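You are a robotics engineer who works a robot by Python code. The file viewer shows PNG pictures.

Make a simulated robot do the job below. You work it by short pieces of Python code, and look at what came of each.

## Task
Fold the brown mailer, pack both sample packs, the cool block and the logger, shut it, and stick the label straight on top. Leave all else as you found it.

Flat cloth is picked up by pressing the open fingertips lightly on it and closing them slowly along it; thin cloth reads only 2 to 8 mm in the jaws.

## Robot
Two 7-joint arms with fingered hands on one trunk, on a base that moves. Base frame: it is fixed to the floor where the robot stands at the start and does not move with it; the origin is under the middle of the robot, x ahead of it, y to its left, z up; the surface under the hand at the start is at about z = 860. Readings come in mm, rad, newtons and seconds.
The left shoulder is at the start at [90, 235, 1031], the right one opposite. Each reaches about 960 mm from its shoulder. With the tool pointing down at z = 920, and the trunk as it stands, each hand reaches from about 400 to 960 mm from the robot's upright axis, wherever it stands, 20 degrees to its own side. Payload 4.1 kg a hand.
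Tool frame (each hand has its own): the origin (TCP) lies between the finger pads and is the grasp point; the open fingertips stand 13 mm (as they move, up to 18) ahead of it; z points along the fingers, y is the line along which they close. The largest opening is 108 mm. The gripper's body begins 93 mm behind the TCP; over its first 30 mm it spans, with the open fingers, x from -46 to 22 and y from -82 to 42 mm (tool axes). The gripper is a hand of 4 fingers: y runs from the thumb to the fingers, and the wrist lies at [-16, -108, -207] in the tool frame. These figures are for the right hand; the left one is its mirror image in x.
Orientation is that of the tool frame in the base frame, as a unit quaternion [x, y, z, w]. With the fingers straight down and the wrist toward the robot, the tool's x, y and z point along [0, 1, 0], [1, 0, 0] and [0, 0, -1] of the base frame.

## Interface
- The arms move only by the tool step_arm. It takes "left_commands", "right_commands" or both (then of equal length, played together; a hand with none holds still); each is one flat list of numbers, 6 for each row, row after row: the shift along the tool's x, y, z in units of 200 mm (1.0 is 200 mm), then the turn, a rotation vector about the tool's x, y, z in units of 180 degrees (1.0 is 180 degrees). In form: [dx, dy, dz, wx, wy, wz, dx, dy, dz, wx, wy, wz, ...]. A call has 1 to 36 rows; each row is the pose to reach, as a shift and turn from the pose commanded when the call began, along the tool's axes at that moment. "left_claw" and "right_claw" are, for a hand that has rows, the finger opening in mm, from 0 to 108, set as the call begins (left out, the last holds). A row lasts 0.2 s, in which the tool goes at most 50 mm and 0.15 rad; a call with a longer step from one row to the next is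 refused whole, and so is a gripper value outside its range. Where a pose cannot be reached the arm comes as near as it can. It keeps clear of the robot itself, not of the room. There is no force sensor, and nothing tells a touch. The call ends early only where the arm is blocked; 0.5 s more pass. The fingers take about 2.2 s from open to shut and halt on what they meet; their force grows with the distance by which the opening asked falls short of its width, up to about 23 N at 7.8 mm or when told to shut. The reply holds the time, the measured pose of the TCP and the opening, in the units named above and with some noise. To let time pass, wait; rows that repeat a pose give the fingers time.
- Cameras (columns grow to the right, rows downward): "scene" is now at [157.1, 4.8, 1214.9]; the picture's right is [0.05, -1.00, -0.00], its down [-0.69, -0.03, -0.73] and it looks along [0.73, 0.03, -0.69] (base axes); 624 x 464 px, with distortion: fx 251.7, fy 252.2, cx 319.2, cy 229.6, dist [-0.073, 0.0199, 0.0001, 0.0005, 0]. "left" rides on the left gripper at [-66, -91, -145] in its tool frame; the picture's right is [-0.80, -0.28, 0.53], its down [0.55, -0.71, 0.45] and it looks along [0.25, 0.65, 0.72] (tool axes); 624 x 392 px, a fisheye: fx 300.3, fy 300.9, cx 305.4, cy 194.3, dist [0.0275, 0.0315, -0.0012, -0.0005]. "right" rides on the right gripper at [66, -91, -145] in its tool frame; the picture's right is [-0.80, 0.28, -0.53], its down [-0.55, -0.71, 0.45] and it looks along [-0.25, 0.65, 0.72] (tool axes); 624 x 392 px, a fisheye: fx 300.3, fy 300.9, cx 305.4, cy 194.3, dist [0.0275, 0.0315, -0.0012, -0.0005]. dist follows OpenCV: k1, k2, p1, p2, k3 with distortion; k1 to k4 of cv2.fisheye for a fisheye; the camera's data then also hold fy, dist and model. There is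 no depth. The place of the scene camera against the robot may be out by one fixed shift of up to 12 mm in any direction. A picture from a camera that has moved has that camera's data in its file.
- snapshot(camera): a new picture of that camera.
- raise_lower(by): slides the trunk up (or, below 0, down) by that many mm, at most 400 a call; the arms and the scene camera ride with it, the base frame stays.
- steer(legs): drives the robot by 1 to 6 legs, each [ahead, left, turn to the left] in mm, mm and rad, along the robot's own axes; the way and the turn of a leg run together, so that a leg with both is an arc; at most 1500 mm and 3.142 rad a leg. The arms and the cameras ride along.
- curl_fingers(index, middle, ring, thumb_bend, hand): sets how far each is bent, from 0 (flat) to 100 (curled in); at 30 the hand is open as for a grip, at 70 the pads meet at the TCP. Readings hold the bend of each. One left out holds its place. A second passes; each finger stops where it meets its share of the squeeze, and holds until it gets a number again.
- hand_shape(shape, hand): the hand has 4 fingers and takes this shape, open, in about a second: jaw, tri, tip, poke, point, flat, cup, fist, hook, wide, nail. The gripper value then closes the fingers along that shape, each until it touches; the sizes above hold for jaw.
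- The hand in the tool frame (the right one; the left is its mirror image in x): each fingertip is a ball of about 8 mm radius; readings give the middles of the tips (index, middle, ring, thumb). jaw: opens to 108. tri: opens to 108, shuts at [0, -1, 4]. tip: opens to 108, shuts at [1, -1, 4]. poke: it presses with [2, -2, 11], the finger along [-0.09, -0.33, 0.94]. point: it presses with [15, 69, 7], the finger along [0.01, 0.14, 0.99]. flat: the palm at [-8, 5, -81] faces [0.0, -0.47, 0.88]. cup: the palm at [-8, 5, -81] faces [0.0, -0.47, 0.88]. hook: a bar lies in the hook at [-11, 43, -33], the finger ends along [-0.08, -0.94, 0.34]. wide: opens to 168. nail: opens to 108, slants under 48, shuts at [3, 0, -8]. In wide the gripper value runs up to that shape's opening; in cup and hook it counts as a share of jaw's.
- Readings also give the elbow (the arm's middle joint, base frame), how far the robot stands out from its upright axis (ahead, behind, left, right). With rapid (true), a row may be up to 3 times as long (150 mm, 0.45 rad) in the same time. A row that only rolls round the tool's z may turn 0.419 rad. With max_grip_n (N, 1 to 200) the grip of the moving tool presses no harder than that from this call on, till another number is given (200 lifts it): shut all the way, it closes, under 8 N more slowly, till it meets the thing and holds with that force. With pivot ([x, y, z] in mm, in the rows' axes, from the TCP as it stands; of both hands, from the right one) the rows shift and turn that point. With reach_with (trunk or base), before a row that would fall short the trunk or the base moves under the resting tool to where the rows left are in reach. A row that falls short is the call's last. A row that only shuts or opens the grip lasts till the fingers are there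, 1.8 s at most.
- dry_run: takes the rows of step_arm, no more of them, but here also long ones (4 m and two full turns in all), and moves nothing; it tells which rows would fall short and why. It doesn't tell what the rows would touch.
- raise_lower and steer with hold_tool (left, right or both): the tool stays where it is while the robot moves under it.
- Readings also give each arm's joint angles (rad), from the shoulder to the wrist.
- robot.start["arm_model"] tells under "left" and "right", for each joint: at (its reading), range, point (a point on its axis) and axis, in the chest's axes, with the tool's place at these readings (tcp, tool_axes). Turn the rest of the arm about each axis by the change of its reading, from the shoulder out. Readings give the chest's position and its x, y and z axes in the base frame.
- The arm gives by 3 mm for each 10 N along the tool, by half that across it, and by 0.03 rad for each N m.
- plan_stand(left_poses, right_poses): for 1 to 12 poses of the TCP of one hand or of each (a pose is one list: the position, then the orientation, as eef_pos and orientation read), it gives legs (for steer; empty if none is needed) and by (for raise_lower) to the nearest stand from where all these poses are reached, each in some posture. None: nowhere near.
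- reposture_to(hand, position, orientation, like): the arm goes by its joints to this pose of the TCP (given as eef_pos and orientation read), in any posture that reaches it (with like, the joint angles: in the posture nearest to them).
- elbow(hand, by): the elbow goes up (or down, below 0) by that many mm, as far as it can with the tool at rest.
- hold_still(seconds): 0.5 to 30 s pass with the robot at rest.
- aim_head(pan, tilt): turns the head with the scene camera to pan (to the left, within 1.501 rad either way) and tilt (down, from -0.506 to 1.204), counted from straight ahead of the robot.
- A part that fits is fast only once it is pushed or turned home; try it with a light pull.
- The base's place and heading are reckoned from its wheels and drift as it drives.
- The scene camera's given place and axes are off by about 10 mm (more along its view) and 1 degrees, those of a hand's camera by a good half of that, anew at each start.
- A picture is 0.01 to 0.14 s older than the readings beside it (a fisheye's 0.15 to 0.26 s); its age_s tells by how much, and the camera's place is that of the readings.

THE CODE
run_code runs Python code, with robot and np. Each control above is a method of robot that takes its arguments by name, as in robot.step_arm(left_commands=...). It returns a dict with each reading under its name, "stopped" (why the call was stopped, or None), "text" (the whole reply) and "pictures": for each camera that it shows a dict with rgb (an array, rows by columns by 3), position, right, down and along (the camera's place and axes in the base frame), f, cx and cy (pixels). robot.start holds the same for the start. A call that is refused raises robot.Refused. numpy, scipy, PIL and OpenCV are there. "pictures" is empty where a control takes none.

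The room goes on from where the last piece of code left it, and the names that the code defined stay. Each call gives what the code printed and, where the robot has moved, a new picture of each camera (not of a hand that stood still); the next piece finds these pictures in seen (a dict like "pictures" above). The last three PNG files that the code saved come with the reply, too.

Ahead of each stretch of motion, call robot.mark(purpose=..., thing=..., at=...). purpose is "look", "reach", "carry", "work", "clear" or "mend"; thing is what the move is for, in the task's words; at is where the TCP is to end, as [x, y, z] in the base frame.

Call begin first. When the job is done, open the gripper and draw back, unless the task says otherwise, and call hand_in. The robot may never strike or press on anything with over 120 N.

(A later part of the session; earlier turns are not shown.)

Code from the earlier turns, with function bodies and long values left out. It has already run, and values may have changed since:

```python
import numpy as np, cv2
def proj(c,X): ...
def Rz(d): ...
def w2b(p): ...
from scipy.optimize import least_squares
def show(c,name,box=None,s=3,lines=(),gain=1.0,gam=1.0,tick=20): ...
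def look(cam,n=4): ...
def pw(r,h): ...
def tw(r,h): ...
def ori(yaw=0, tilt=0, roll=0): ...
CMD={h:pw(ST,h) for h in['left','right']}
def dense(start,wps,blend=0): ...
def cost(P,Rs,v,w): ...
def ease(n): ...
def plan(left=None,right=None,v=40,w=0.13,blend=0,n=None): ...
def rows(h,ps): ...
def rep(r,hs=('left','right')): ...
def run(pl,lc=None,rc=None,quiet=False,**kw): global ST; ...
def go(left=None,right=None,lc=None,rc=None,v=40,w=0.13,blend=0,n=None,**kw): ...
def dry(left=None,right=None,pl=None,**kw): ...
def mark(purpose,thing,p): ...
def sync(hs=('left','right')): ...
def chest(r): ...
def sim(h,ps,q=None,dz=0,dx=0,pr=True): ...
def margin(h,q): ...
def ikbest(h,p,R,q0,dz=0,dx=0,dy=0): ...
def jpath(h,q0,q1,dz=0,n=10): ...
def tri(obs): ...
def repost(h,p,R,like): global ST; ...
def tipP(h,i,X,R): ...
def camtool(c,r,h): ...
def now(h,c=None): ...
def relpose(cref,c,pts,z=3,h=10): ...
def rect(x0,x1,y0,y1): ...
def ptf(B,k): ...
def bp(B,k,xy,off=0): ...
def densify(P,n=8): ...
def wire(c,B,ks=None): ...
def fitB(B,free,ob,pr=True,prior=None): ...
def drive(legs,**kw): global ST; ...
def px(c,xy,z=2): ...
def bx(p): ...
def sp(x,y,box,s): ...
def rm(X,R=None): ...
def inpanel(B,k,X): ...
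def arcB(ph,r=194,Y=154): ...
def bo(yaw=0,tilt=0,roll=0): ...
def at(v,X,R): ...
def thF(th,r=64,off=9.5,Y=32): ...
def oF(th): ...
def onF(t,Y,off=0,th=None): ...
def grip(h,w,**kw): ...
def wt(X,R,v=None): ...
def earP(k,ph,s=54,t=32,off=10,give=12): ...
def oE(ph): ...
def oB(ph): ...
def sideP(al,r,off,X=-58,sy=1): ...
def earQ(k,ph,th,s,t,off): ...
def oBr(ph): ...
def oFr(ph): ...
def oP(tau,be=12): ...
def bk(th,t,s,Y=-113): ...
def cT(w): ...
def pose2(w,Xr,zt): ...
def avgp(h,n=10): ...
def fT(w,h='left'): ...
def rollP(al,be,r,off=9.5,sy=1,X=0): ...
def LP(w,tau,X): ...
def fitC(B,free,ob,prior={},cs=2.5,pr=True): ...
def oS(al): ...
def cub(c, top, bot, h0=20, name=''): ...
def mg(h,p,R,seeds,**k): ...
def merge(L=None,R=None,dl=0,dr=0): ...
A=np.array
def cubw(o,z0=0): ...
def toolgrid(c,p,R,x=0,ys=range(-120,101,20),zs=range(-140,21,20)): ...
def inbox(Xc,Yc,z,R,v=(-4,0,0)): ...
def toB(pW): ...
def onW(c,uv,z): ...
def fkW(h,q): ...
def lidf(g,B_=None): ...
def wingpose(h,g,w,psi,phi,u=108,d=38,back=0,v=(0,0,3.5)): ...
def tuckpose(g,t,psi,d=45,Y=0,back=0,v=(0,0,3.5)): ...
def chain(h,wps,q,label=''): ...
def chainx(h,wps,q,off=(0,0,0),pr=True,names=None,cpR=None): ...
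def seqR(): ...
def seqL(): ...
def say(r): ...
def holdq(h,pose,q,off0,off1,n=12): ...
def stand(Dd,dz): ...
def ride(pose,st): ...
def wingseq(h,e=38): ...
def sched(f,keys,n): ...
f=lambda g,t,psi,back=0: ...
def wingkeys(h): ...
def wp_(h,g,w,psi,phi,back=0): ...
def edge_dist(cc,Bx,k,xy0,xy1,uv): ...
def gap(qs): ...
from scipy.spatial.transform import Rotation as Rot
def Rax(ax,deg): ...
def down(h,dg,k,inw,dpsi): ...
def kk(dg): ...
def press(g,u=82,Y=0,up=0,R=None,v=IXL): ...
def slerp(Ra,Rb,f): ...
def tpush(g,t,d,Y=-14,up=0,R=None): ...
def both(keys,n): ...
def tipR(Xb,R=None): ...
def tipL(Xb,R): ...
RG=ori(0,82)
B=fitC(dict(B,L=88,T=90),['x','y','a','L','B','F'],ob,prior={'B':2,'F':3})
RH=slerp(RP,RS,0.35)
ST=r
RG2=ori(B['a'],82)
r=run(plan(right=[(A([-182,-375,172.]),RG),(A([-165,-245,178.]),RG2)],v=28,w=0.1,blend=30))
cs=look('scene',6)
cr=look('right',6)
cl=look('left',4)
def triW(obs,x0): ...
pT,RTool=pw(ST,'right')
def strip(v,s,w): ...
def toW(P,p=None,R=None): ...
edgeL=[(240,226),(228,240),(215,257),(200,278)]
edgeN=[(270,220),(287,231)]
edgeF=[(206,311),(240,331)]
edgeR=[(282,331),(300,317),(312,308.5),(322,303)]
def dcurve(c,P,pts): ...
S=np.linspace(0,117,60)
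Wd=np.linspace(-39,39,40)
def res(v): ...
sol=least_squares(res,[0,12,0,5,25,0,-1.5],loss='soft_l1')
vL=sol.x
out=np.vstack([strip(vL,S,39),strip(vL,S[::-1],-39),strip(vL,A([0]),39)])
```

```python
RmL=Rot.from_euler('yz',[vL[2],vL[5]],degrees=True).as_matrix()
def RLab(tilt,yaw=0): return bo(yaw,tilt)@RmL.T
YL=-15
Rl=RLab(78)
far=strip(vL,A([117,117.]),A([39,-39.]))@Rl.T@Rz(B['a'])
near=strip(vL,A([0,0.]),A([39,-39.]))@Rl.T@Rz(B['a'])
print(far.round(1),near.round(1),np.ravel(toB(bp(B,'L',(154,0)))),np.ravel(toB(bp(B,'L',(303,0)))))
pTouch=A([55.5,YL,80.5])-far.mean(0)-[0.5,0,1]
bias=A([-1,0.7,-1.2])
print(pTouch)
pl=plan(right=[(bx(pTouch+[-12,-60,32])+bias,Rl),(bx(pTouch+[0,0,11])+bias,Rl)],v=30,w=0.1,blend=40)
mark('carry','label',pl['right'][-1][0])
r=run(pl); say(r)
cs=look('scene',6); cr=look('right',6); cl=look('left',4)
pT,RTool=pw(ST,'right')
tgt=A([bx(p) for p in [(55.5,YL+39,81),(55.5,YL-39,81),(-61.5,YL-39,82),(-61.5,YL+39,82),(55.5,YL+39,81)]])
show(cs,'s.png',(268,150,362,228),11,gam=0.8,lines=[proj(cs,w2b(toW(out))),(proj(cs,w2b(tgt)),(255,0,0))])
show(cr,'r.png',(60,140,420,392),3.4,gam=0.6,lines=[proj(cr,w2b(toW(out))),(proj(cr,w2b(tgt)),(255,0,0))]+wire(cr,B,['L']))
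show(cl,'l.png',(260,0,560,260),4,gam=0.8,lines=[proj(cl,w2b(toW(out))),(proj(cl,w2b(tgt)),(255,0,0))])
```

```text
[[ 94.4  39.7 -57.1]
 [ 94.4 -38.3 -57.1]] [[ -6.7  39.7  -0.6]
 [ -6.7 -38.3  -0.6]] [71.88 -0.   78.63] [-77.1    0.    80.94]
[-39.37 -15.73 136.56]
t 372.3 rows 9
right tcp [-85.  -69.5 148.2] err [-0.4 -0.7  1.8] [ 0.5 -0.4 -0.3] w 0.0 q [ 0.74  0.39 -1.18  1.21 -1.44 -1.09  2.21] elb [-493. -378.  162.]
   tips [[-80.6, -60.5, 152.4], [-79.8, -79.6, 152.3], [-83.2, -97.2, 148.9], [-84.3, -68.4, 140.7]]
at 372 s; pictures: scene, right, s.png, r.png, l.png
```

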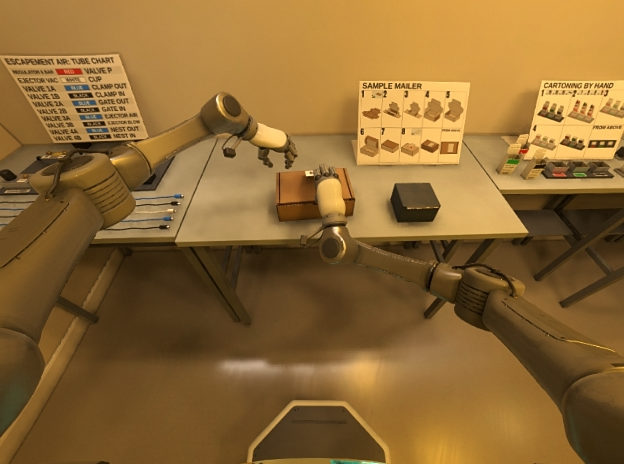

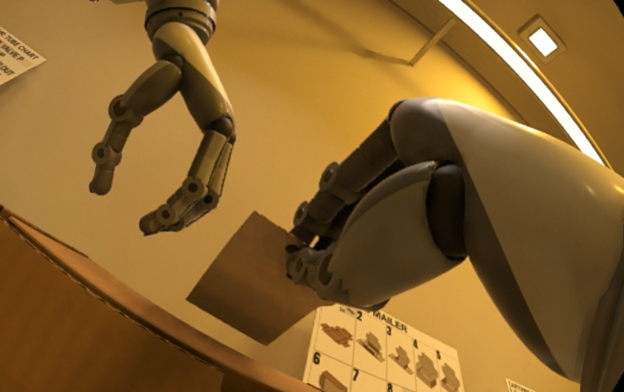

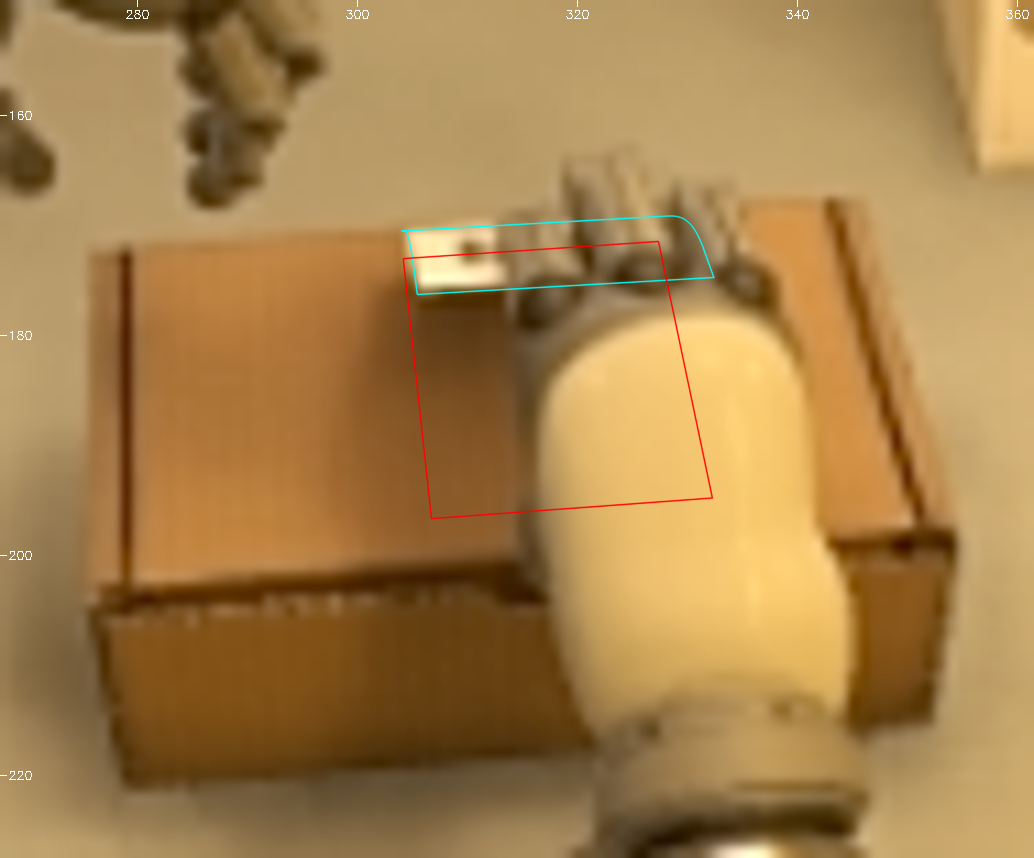

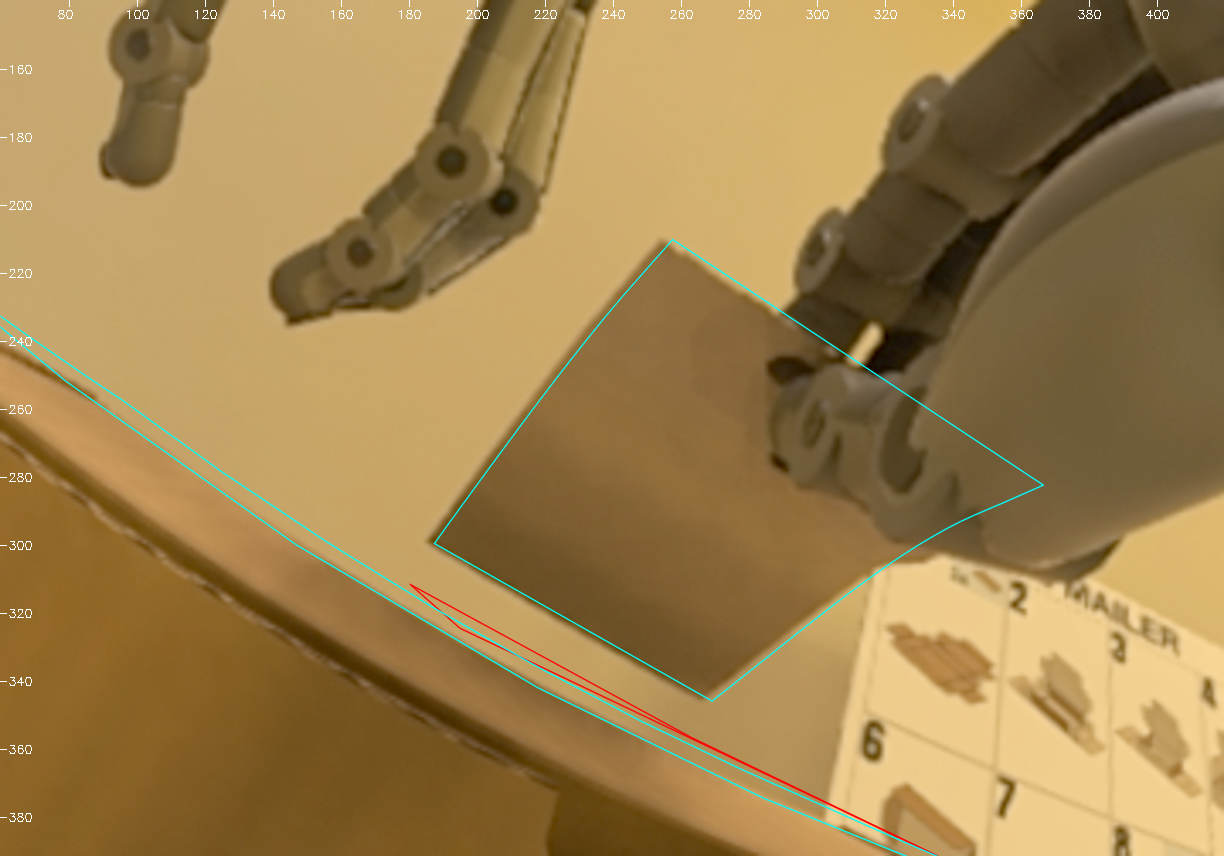

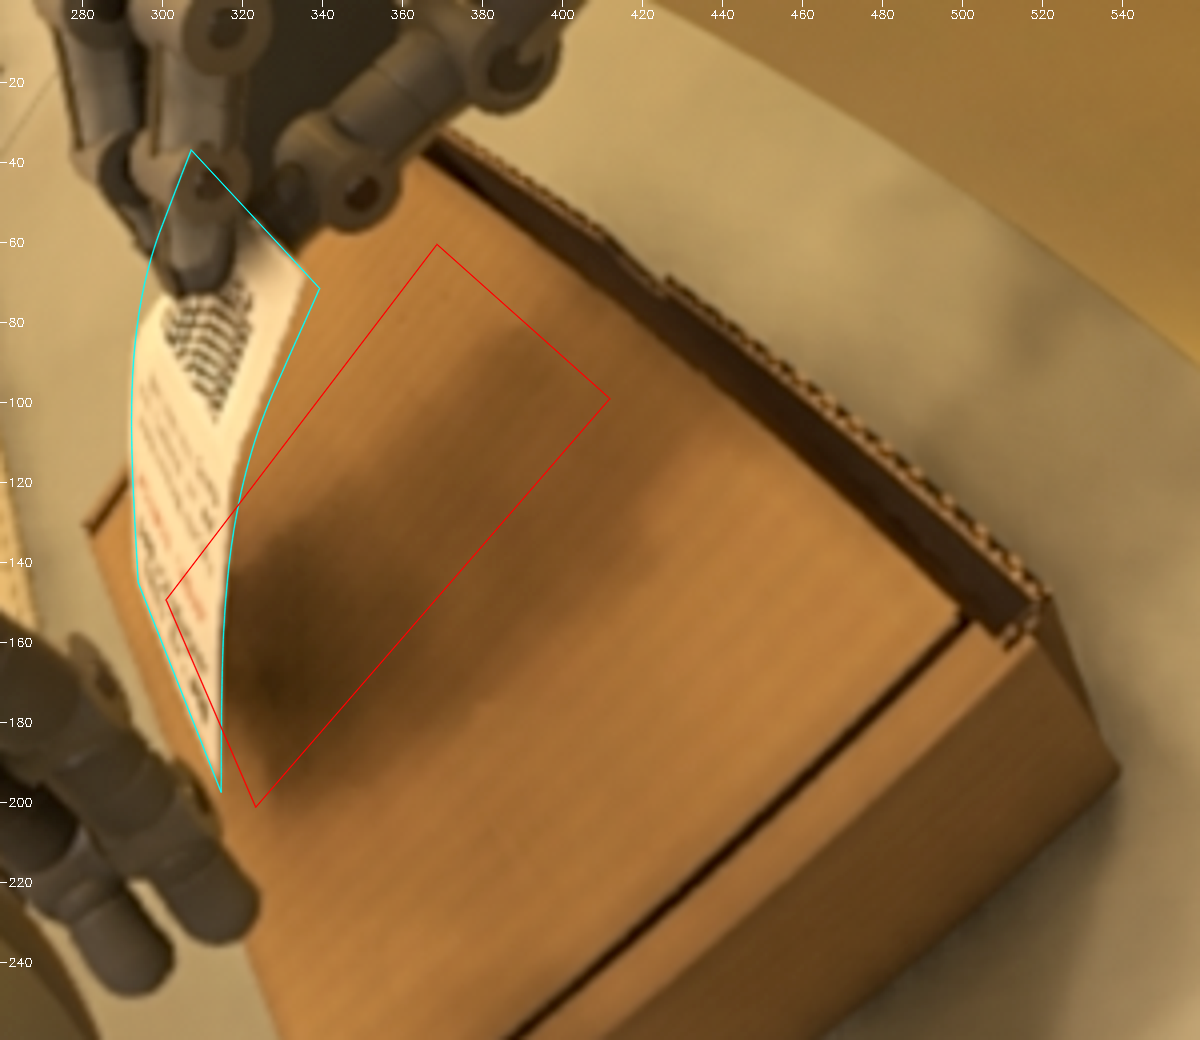

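```python
g=cv2.GaussianBlur(cr['rgb'].astype(float),(0,0),0.8)
def lidline(X,dz): return proj(cr,w2b(A([bx((X,y,80.2+dz)) for y in np.linspace(-107,107,40)])))
show(cr,'r.png',(100,255,300,392),6,gam=0.6,tick=10,lines=[(lidline(73,0),(0,255,255)),(lidline(73,-6),(255,0,0)),(lidline(-78,2-6),(0,255,0)),(lidline(-87,-3.5-6),(255,0,255))])
for nm,obs in [('FL',[(cr,(186,299)),(cl,(314.5,197))]),('FR',[(cr,(267,344.5)),(cl,(295,146))]),('NL',[(cr,(254.5,210.5)),(cl,(337,69.5))]),('NLs',[(cr,(254.5,210.5)),(cs,(305.3,175.8))])]:
    x,res_=triW(obs,pT+[50,0,-20]); print(nm,toB(x).round(1),res_)
print(toB(pT))
```

```text
FL [53.9 24.7 92.4] [ 0.8 -0.2  0.6  0.6]
FR [ 53.1 -51.5  91.6] [-0.1  0.  -0.1 -0.1]
NL [-46.5  24.5 148.2] [ 2.4 -1.1  1.6  2.7]
NLs [-44.7  25.  147.7] [ 0.   0.  -0.2 -0. ]
[-40.72 -15.59 148.2 ]
at 372 s; pictures: r.png
```

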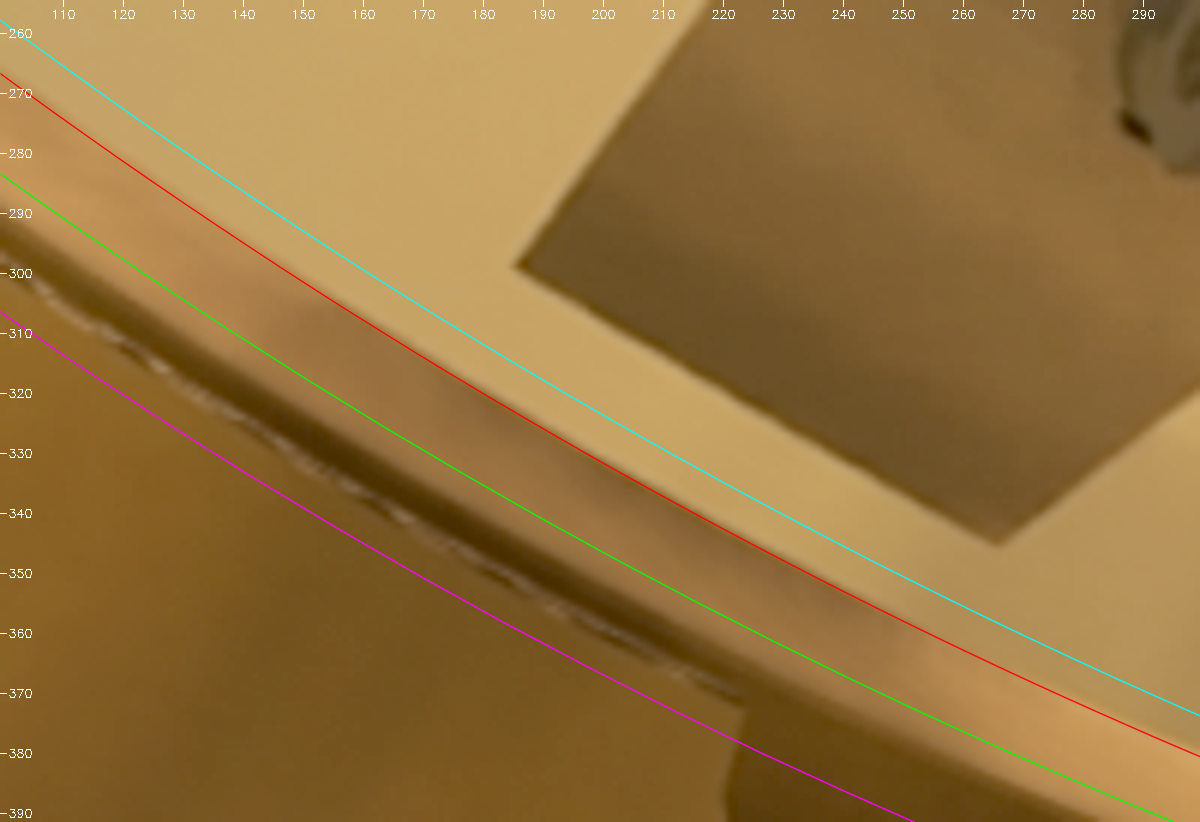

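```python
def onY(c,uv,Yb):
    s=least_squares(lambda v:proj(c,w2b(bx((v[0],Yb,v[1]))))[0]-uv,[-60,120]); return bx((s.x[0],Yb,s.x[1]))
TH=[]
for nm,uv,Yb in [('IP low',(351,57),-8),('IP axis',(349.5,47.5),-6),('link',(361,38),-10),('link2',(376,25),-10),('MCP low',(392,26),-8),('MCP axis',(388,15),-5),('MCP back',(400,12),-8)]:
    p=onY(cl,uv,Yb); t_=RTool.T@(p-pT); TH.append(t_); print(nm,toB(p).round(1),'tool',t_.round(1))
TH=A(TH)
for tl in (78,70,62,55):
    print(tl,((TH@RLab(tl).T)@Rz(B['a']))[:,[0,2]].round(0).tolist())
```

```text
IP low [-57.2  -8.  128. ] tool [  8.7 -22.7 -12.1]
IP axis [-62.5  -6.  135.2] tool [ 10.5 -16.6 -18.7]
link [-73.3 -10.  130.1] tool [  6.9 -24.  -28.3]
link2 [-88.2 -10.  126.7] tool [  7.4 -30.2 -42.1]
MCP low [-95.4  -8.  116.4] tool [  9.9 -41.7 -47.2]
MCP axis [-99.2  -5.  127. ] tool [ 12.5 -31.9 -53. ]
MCP back [-107.6   -8.   118.6] tool [ 10.  -42.  -59.5]
78 [[-17.0, -20.0], [-22.0, -13.0], [-33.0, -18.0], [-48.0, -21.0], [-55.0, -31.0], [-59.0, -21.0], [-67.0, -29.0]]
70 [[-19.0, -18.0], [-24.0, -10.0], [-35.0, -13.0], [-50.0, -14.0], [-59.0, -24.0], [-61.0, -12.0], [-71.0, -20.0]]
62 [[-22.0, -15.0], [-25.0, -6.0], [-36.0, -8.0], [-52.0, -7.0], [-62.0, -15.0], [-62.0, -4.0], [-73.0, -10.0]]
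55 [[-23.0, -12.0], [-25.0, -3.0], [-37.0, -4.0], [-52.0, -1.0], [-63.0, -7.0], [-62.0, 4.0], [-73.0, -1.0]]
at 372 s; pictures: none, as the robot has not moved
```

```python
b2=CMD['right'][0]-pT
def lay(X,z,tl): return bx((X,-15.6,z))+b2,RLab(tl)
Rr=sched(lay,[(-40.7,148.2,78),(-39,132,78),(-45,120,72),(-49,107.5,66)],9)
L=plan(left=[tipL((43,15,118),RH),tipL((44,YL,98),RH)],v=22,w=0.1,blend=15)
pl=merge(L,{'right':Rr},dl=4)
mark('carry','label',Rr[-1][0])
r=run(pl); say(r)
cs=look('scene',6); cr=look('right',6); cl=look('left',4)
pT,RTool=pw(ST,'right'); print(toB(pT))
tgt=A([bx(p) for p in [(55.5,YL+39,80),(55.5,YL-39,80),(-61.5,YL-39,81),(-61.5,YL+39,81),(55.5,YL+39,80)]])
show(cs,'s.png',(268,150,362,228),11,gam=0.8,lines=[(proj(cs,w2b(tgt)),(255,0,0))])
show(cr,'r.png',(60,140,420,392),3.4,gam=0.6)
show(cl,'l.png',(240,0,624,392),3,gam=0.8,lines=[(proj(cl,w2b(tgt)),(255,0,0))]+wire(cl,B,['L']))
```

```text
t 374.9 rows 10
left tcp [  5.5 -39.4 105.2] err [ 1.  -2.5  0.4] [-0.1  0.2 -0. ] w 35.8 q [ 1.27  0.4  -1.17  0.52 -1.15  0.86  1.63] elb [-363.  213.  339.]
   tips [[2.3, -65.3, 98.3], [18.8, -64.7, 105.3], [33.1, -63.7, 115.1], [6.3, -13.0, 102.1]]
right tcp [-92.7 -70.4 108.8] err [ 0.2 -1.   3.1] [ 0.3 -0.2 -0.2] w 0.0 q [ 0.7   0.4  -1.17  1.31 -1.24 -0.99  2.05] elb [-507. -384.  151.]
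   tips [[-87.6, -61.3, 111.8], [-86.7, -80.4, 111.9], [-90.7, -98.1, 109.6], [-94.1, -69.7, 101.0]]
[-48.46 -15.97 108.8 ]
at 375 s; pictures: scene, right, left, s.png, r.png, l.png
```

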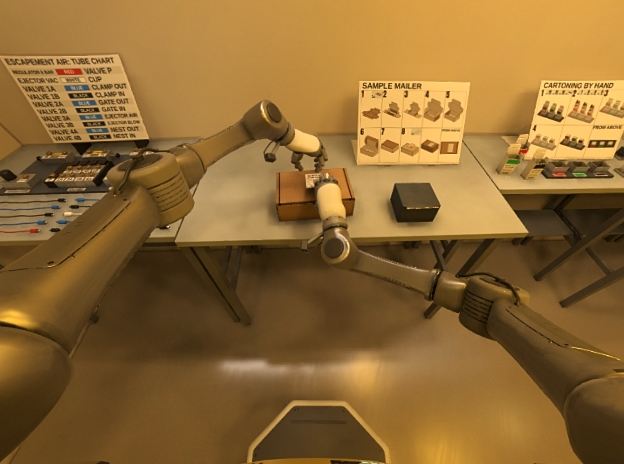

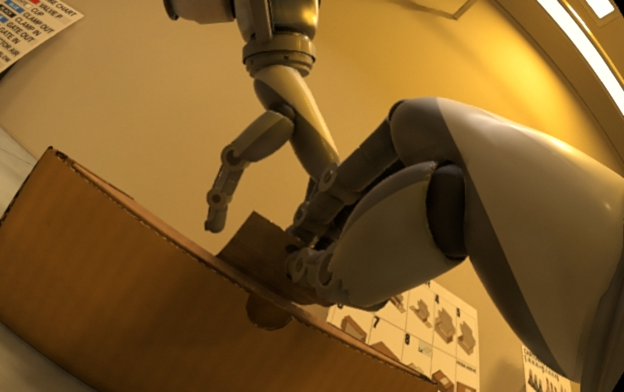

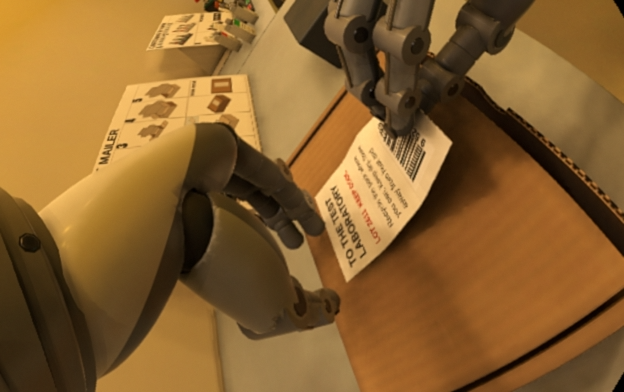

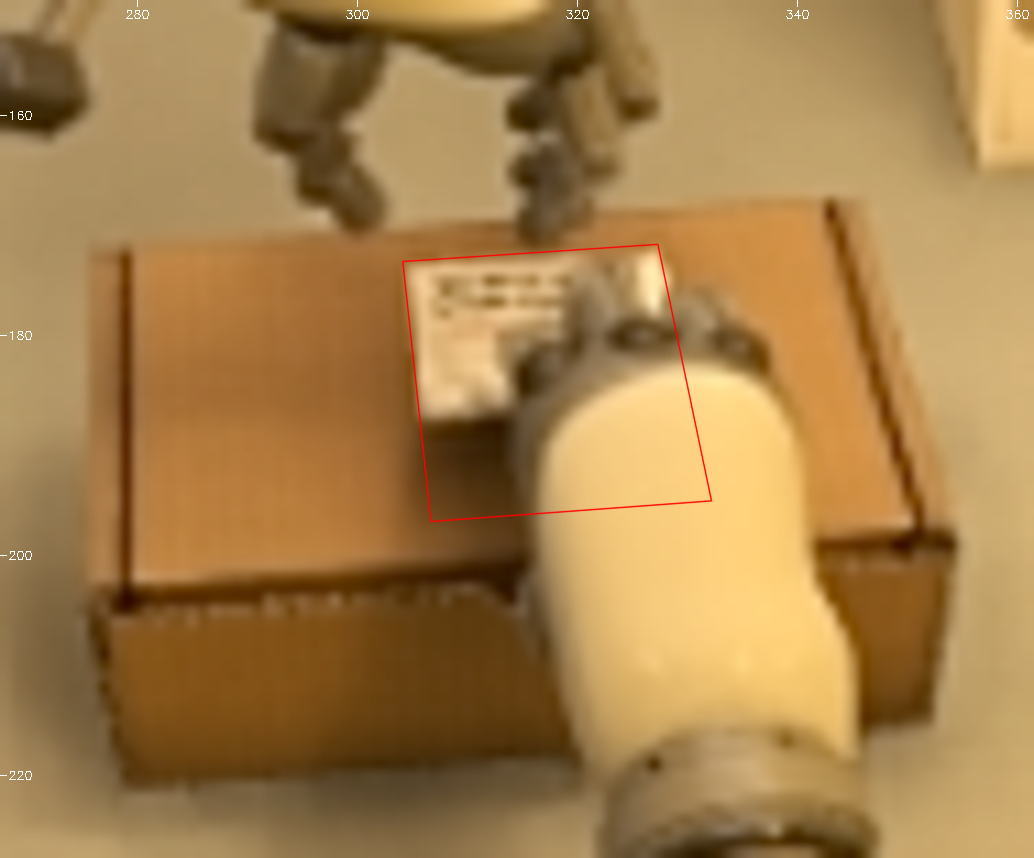

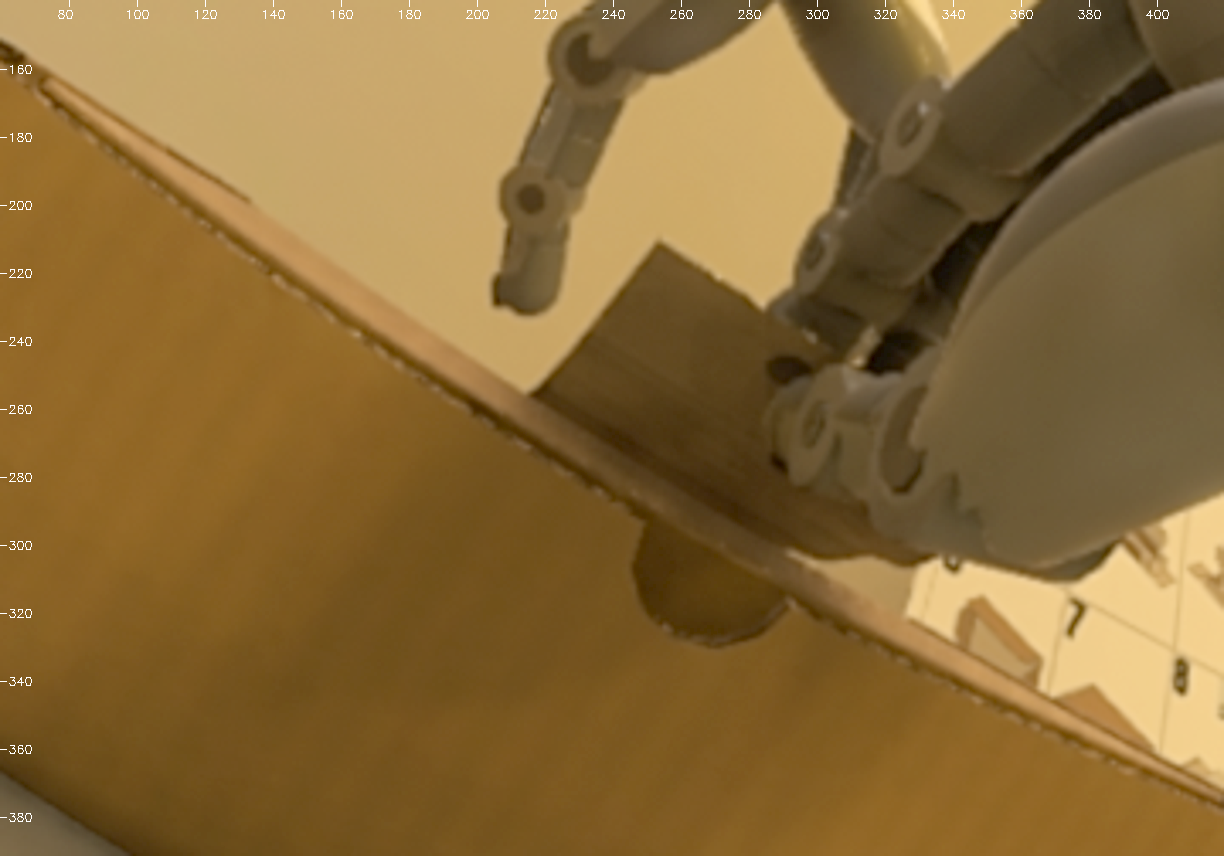

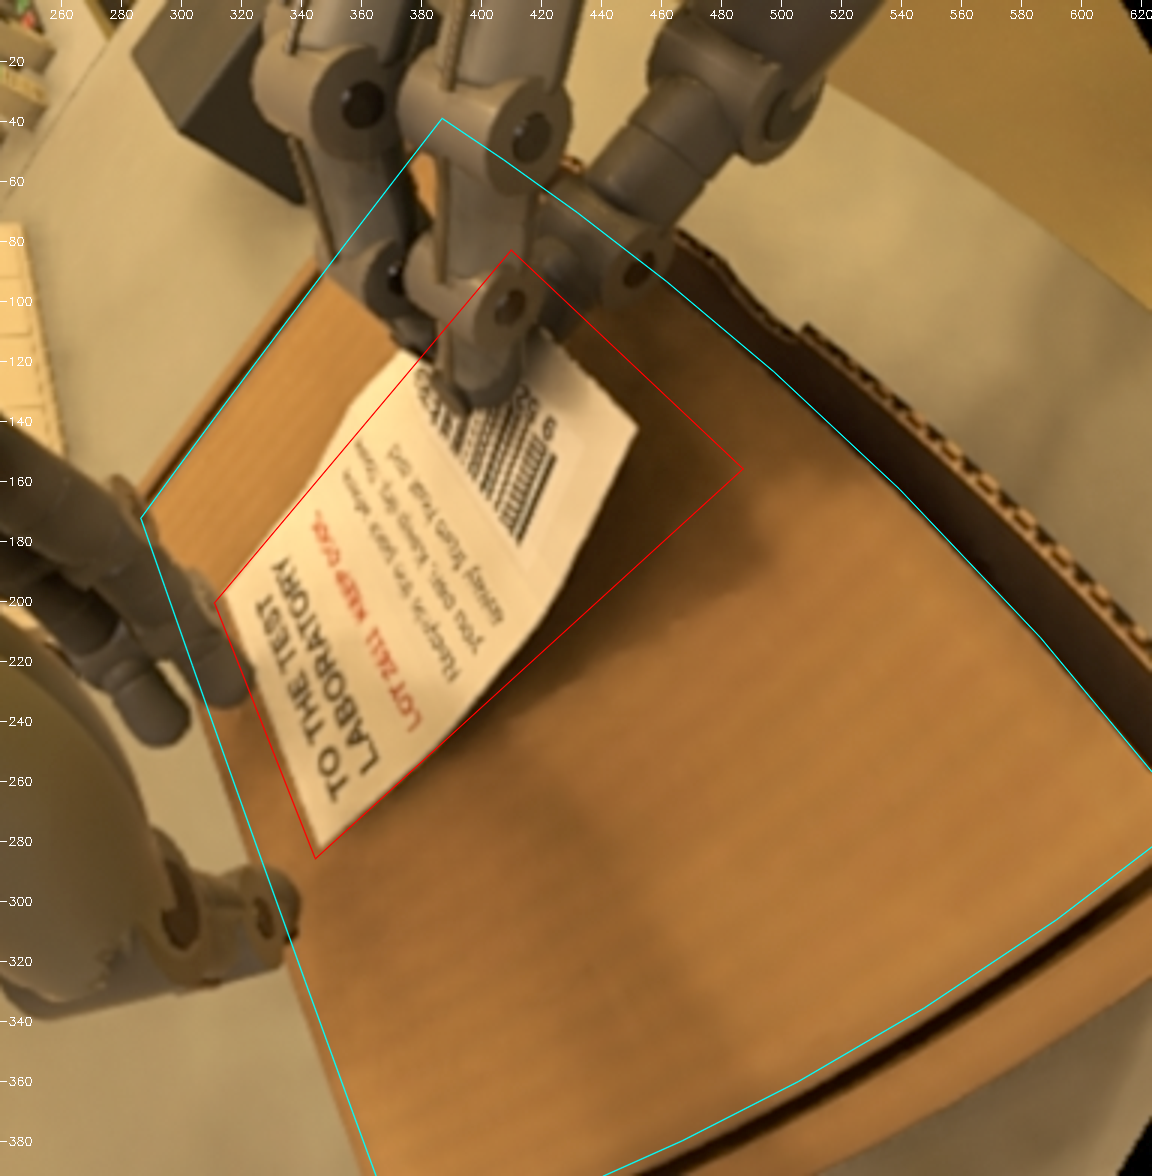

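```python
show(cl,'l.png',(280,150,400,330),7,gam=0.8,tick=10)
for nm,uv in [('FL',(346,282)),('FR',(313.5,198.5)),('hingeR',(286,169)),('hinge mid',(317,268)),('hinge mid2',(359,385)),('left edge a',(450,390)),('left edge b',(620,288))]:
    print(nm,toB(onW(cl,uv,79.5)).round(1))
```

```text
FL [53.7 22.2 79.5]
FR [ 52.7 -53.8  79.5]
hingeR [  70.2 -109.7   79.5]
hinge mid [74.1 -2.1 79.5]
hinge mid2 [73.8 85.5 79.5]
left edge a [ 18.6 108.1  79.5]
left edge b [-68.7 108.   79.5]
at 375 s; pictures: l.png
```

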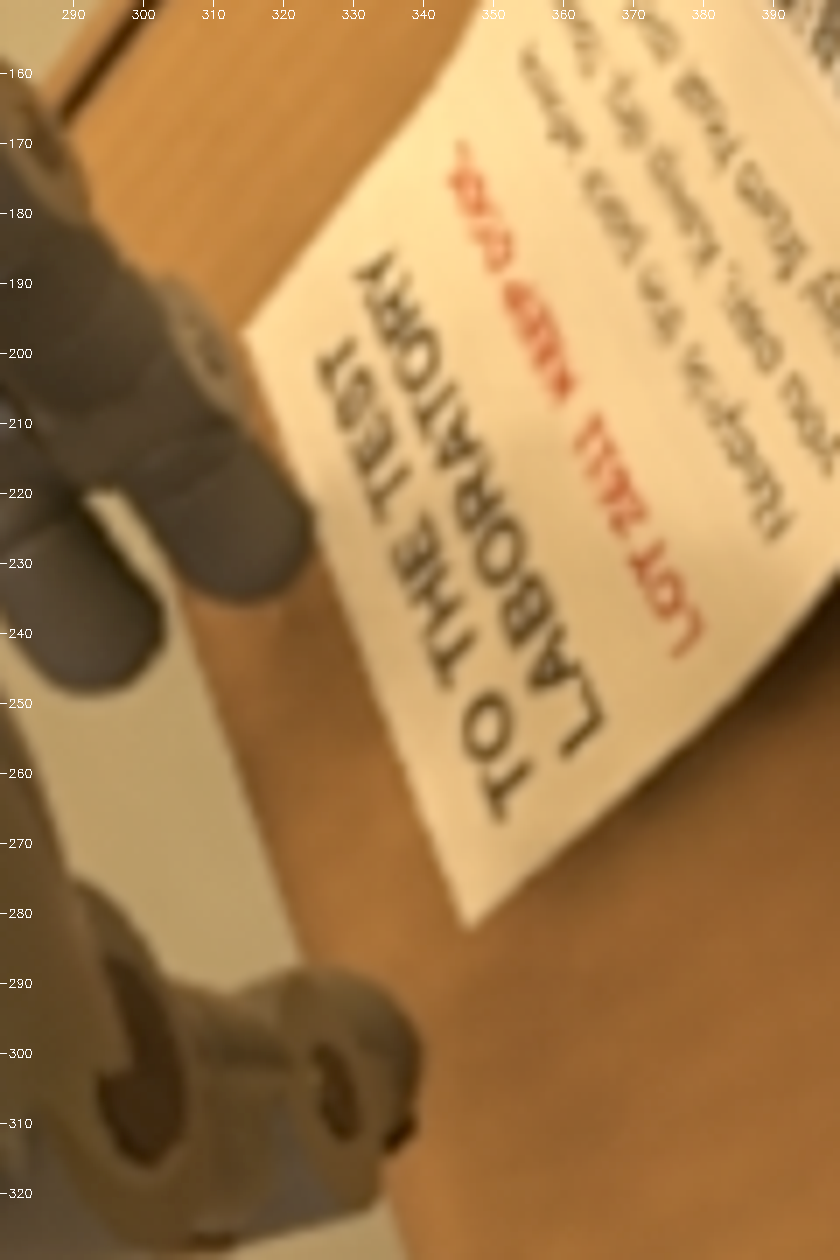

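```python
pl={'left':sched(lambda x,z:tipL((x,YL+2.5,z),RH),[(44,98),(40,89),(39,84),(39,81.5)],5)}
mark('work','label (press it on)',pl['left'][-1][0])
r=run(pl); say(r); print(toB(tw(ST,'left')[0]).round(1))
cs=look('scene',6); cr=look('right',6); cl=look('left',4)
show(cr,'r.png',(60,140,420,392),3.4,gam=0.6)
show(cl,'l.png',(240,0,624,392),3,gam=0.8,lines=[(proj(cl,w2b(tgt)),(255,0,0))]+wire(cl,B,['L']))
```

```text
t 376.4 rows 5
left tcp [  1.8 -34.5  92.7] err [2.4 0.2 4.4] [-0.8  0.1  0.1] w 37.3 q [ 1.24  0.4  -1.17  0.54 -1.15  0.84  1.62] elb [-365.  222.  330.]
   tips [[-3.2, -58.9, 88.0], [15.2, -59.8, 93.1], [29.4, -58.6, 102.9], [2.5, -8.2, 89.2]]
[ 41.6 -10.8  88. ]
at 376 s; pictures: scene, left, r.png, l.png
```

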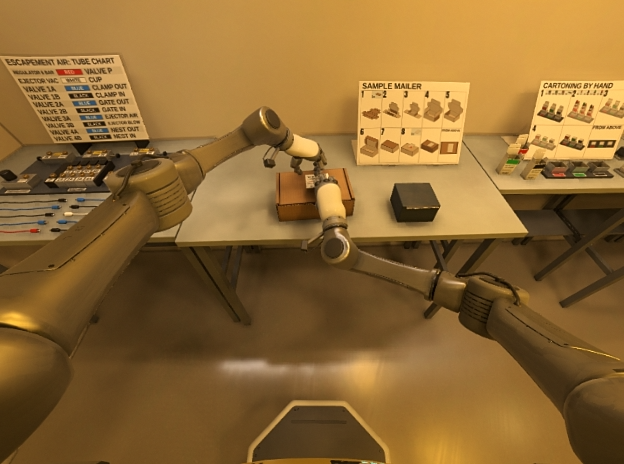

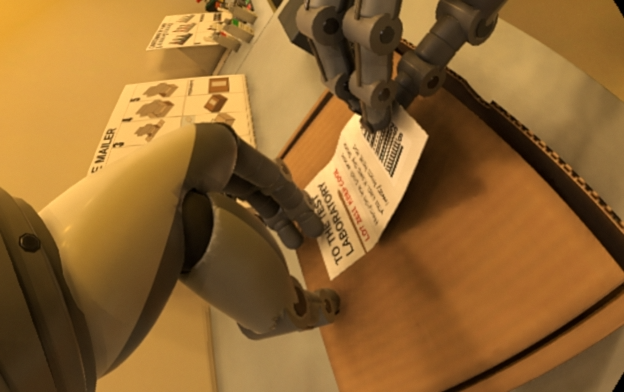

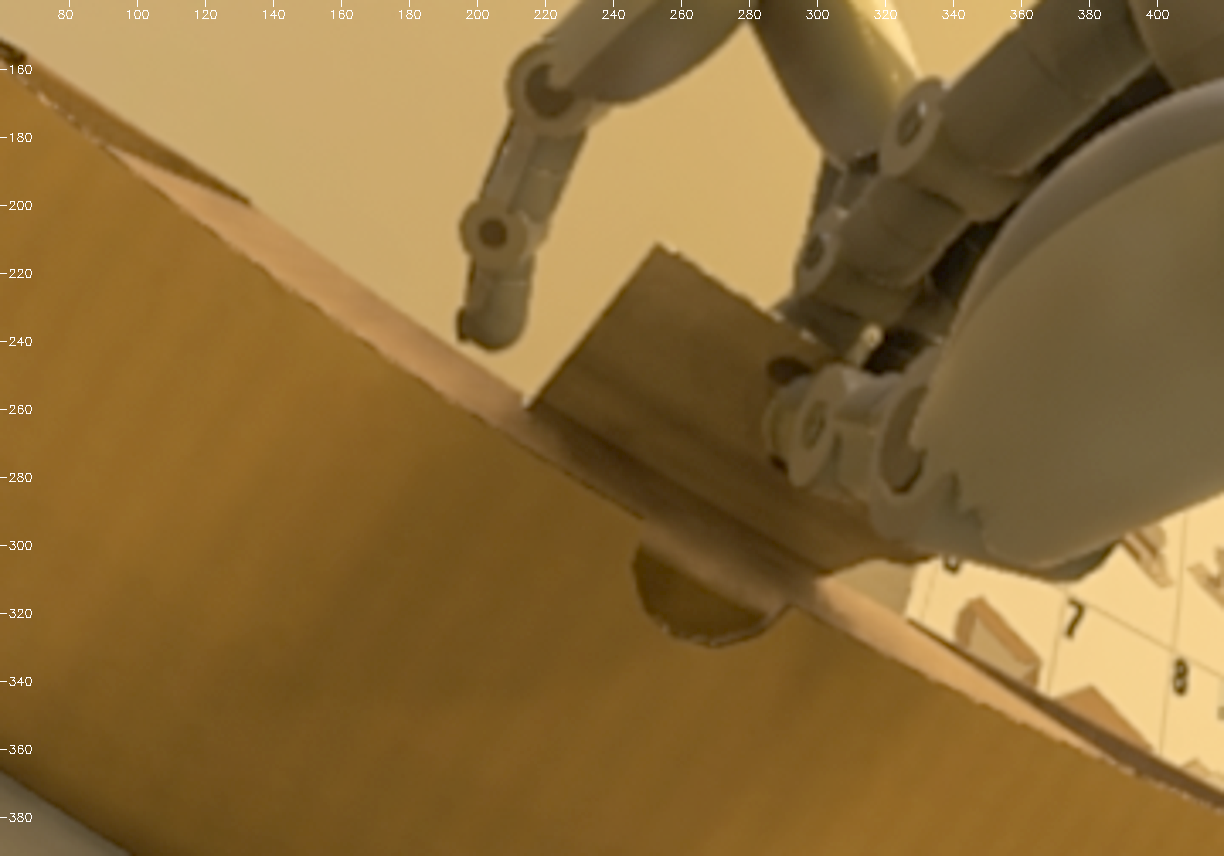

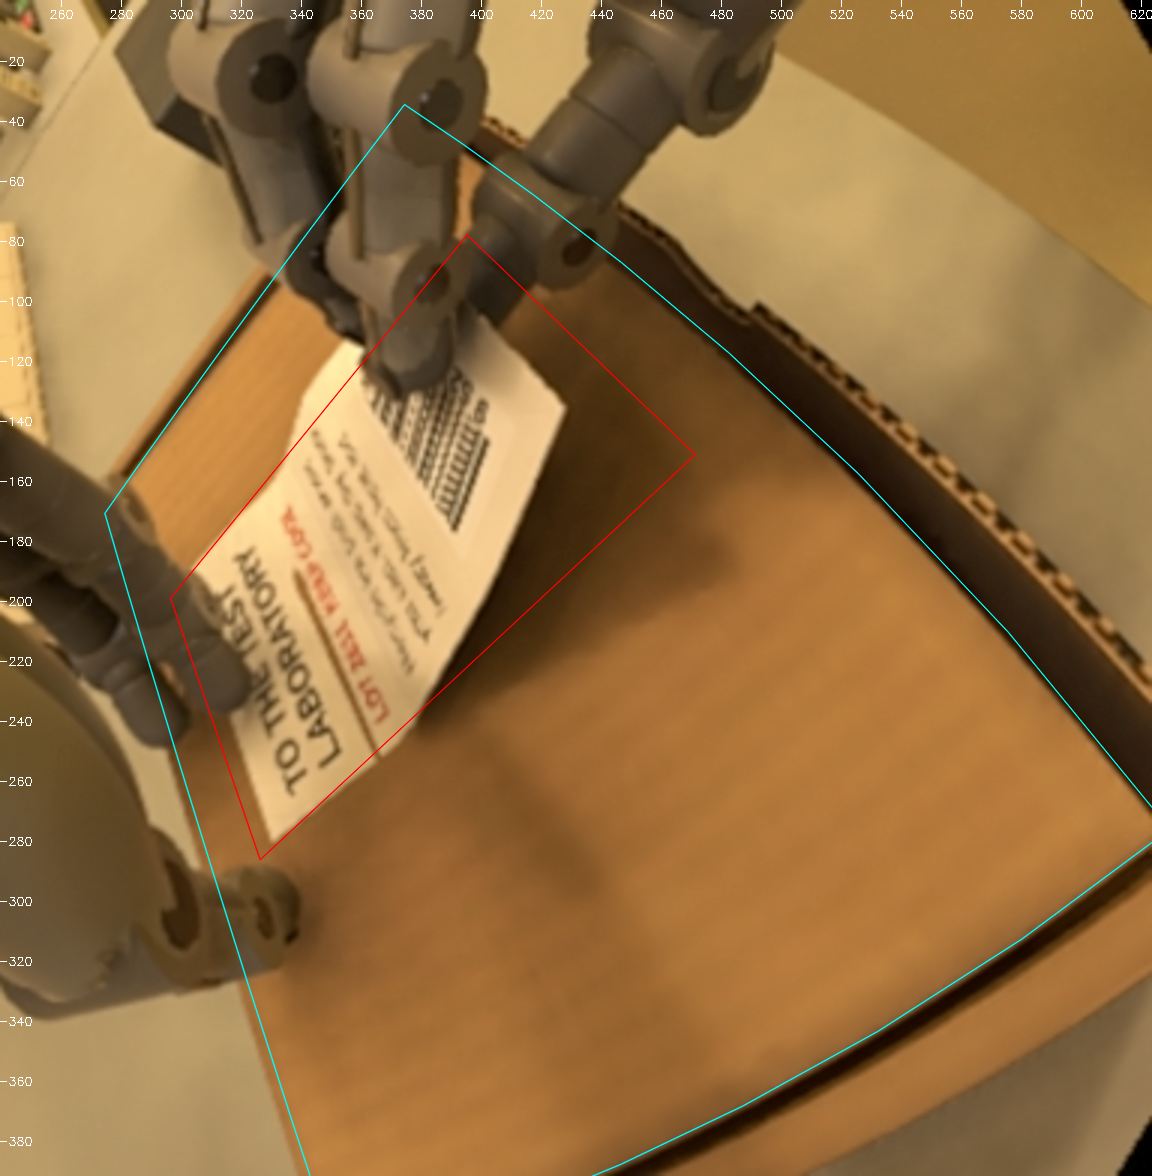

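```python
p0,R0=CMD['right']; D=Rz(B['a'])
keys=[(0,0),(0,0),(0,0),(-1,0),(-6,1),(-14,2),(-24,2),(-32,1)]
pl={'right':[(p0+D@A([x,0,z]),R0) for x,z in keys[1:]]}
mark('clear','label',pl['right'][-1][0])
r=run(pl,rc=16); say(r)
cs=look('scene',6); cr=look('right',6); cl=look('left',4)
show(cr,'r.png',(60,140,420,392),3.4,gam=0.6)
show(cl,'l.png',(240,0,624,392),3,gam=0.8,lines=[(proj(cl,w2b(tgt)),(255,0,0))]+wire(cl,B,['L']))
```

```text
t 380.1 rows 7
right tcp [-122.9  -73.   109.7] err [ 1.9 -1.4  3. ] [ 0.4 -0.  -0.1] w 17.4 q [ 0.64  0.42 -1.16  1.41 -1.24 -1.02  1.99] elb [-524. -395.  144.]
   tips [[-113.9, -63.6, 122.0], [-112.2, -79.9, 123.6], [-114.1, -100.4, 125.3], [-128.2, -74.9, 90.9]]
at 380 s; pictures: scene, right, r.png, l.png
```

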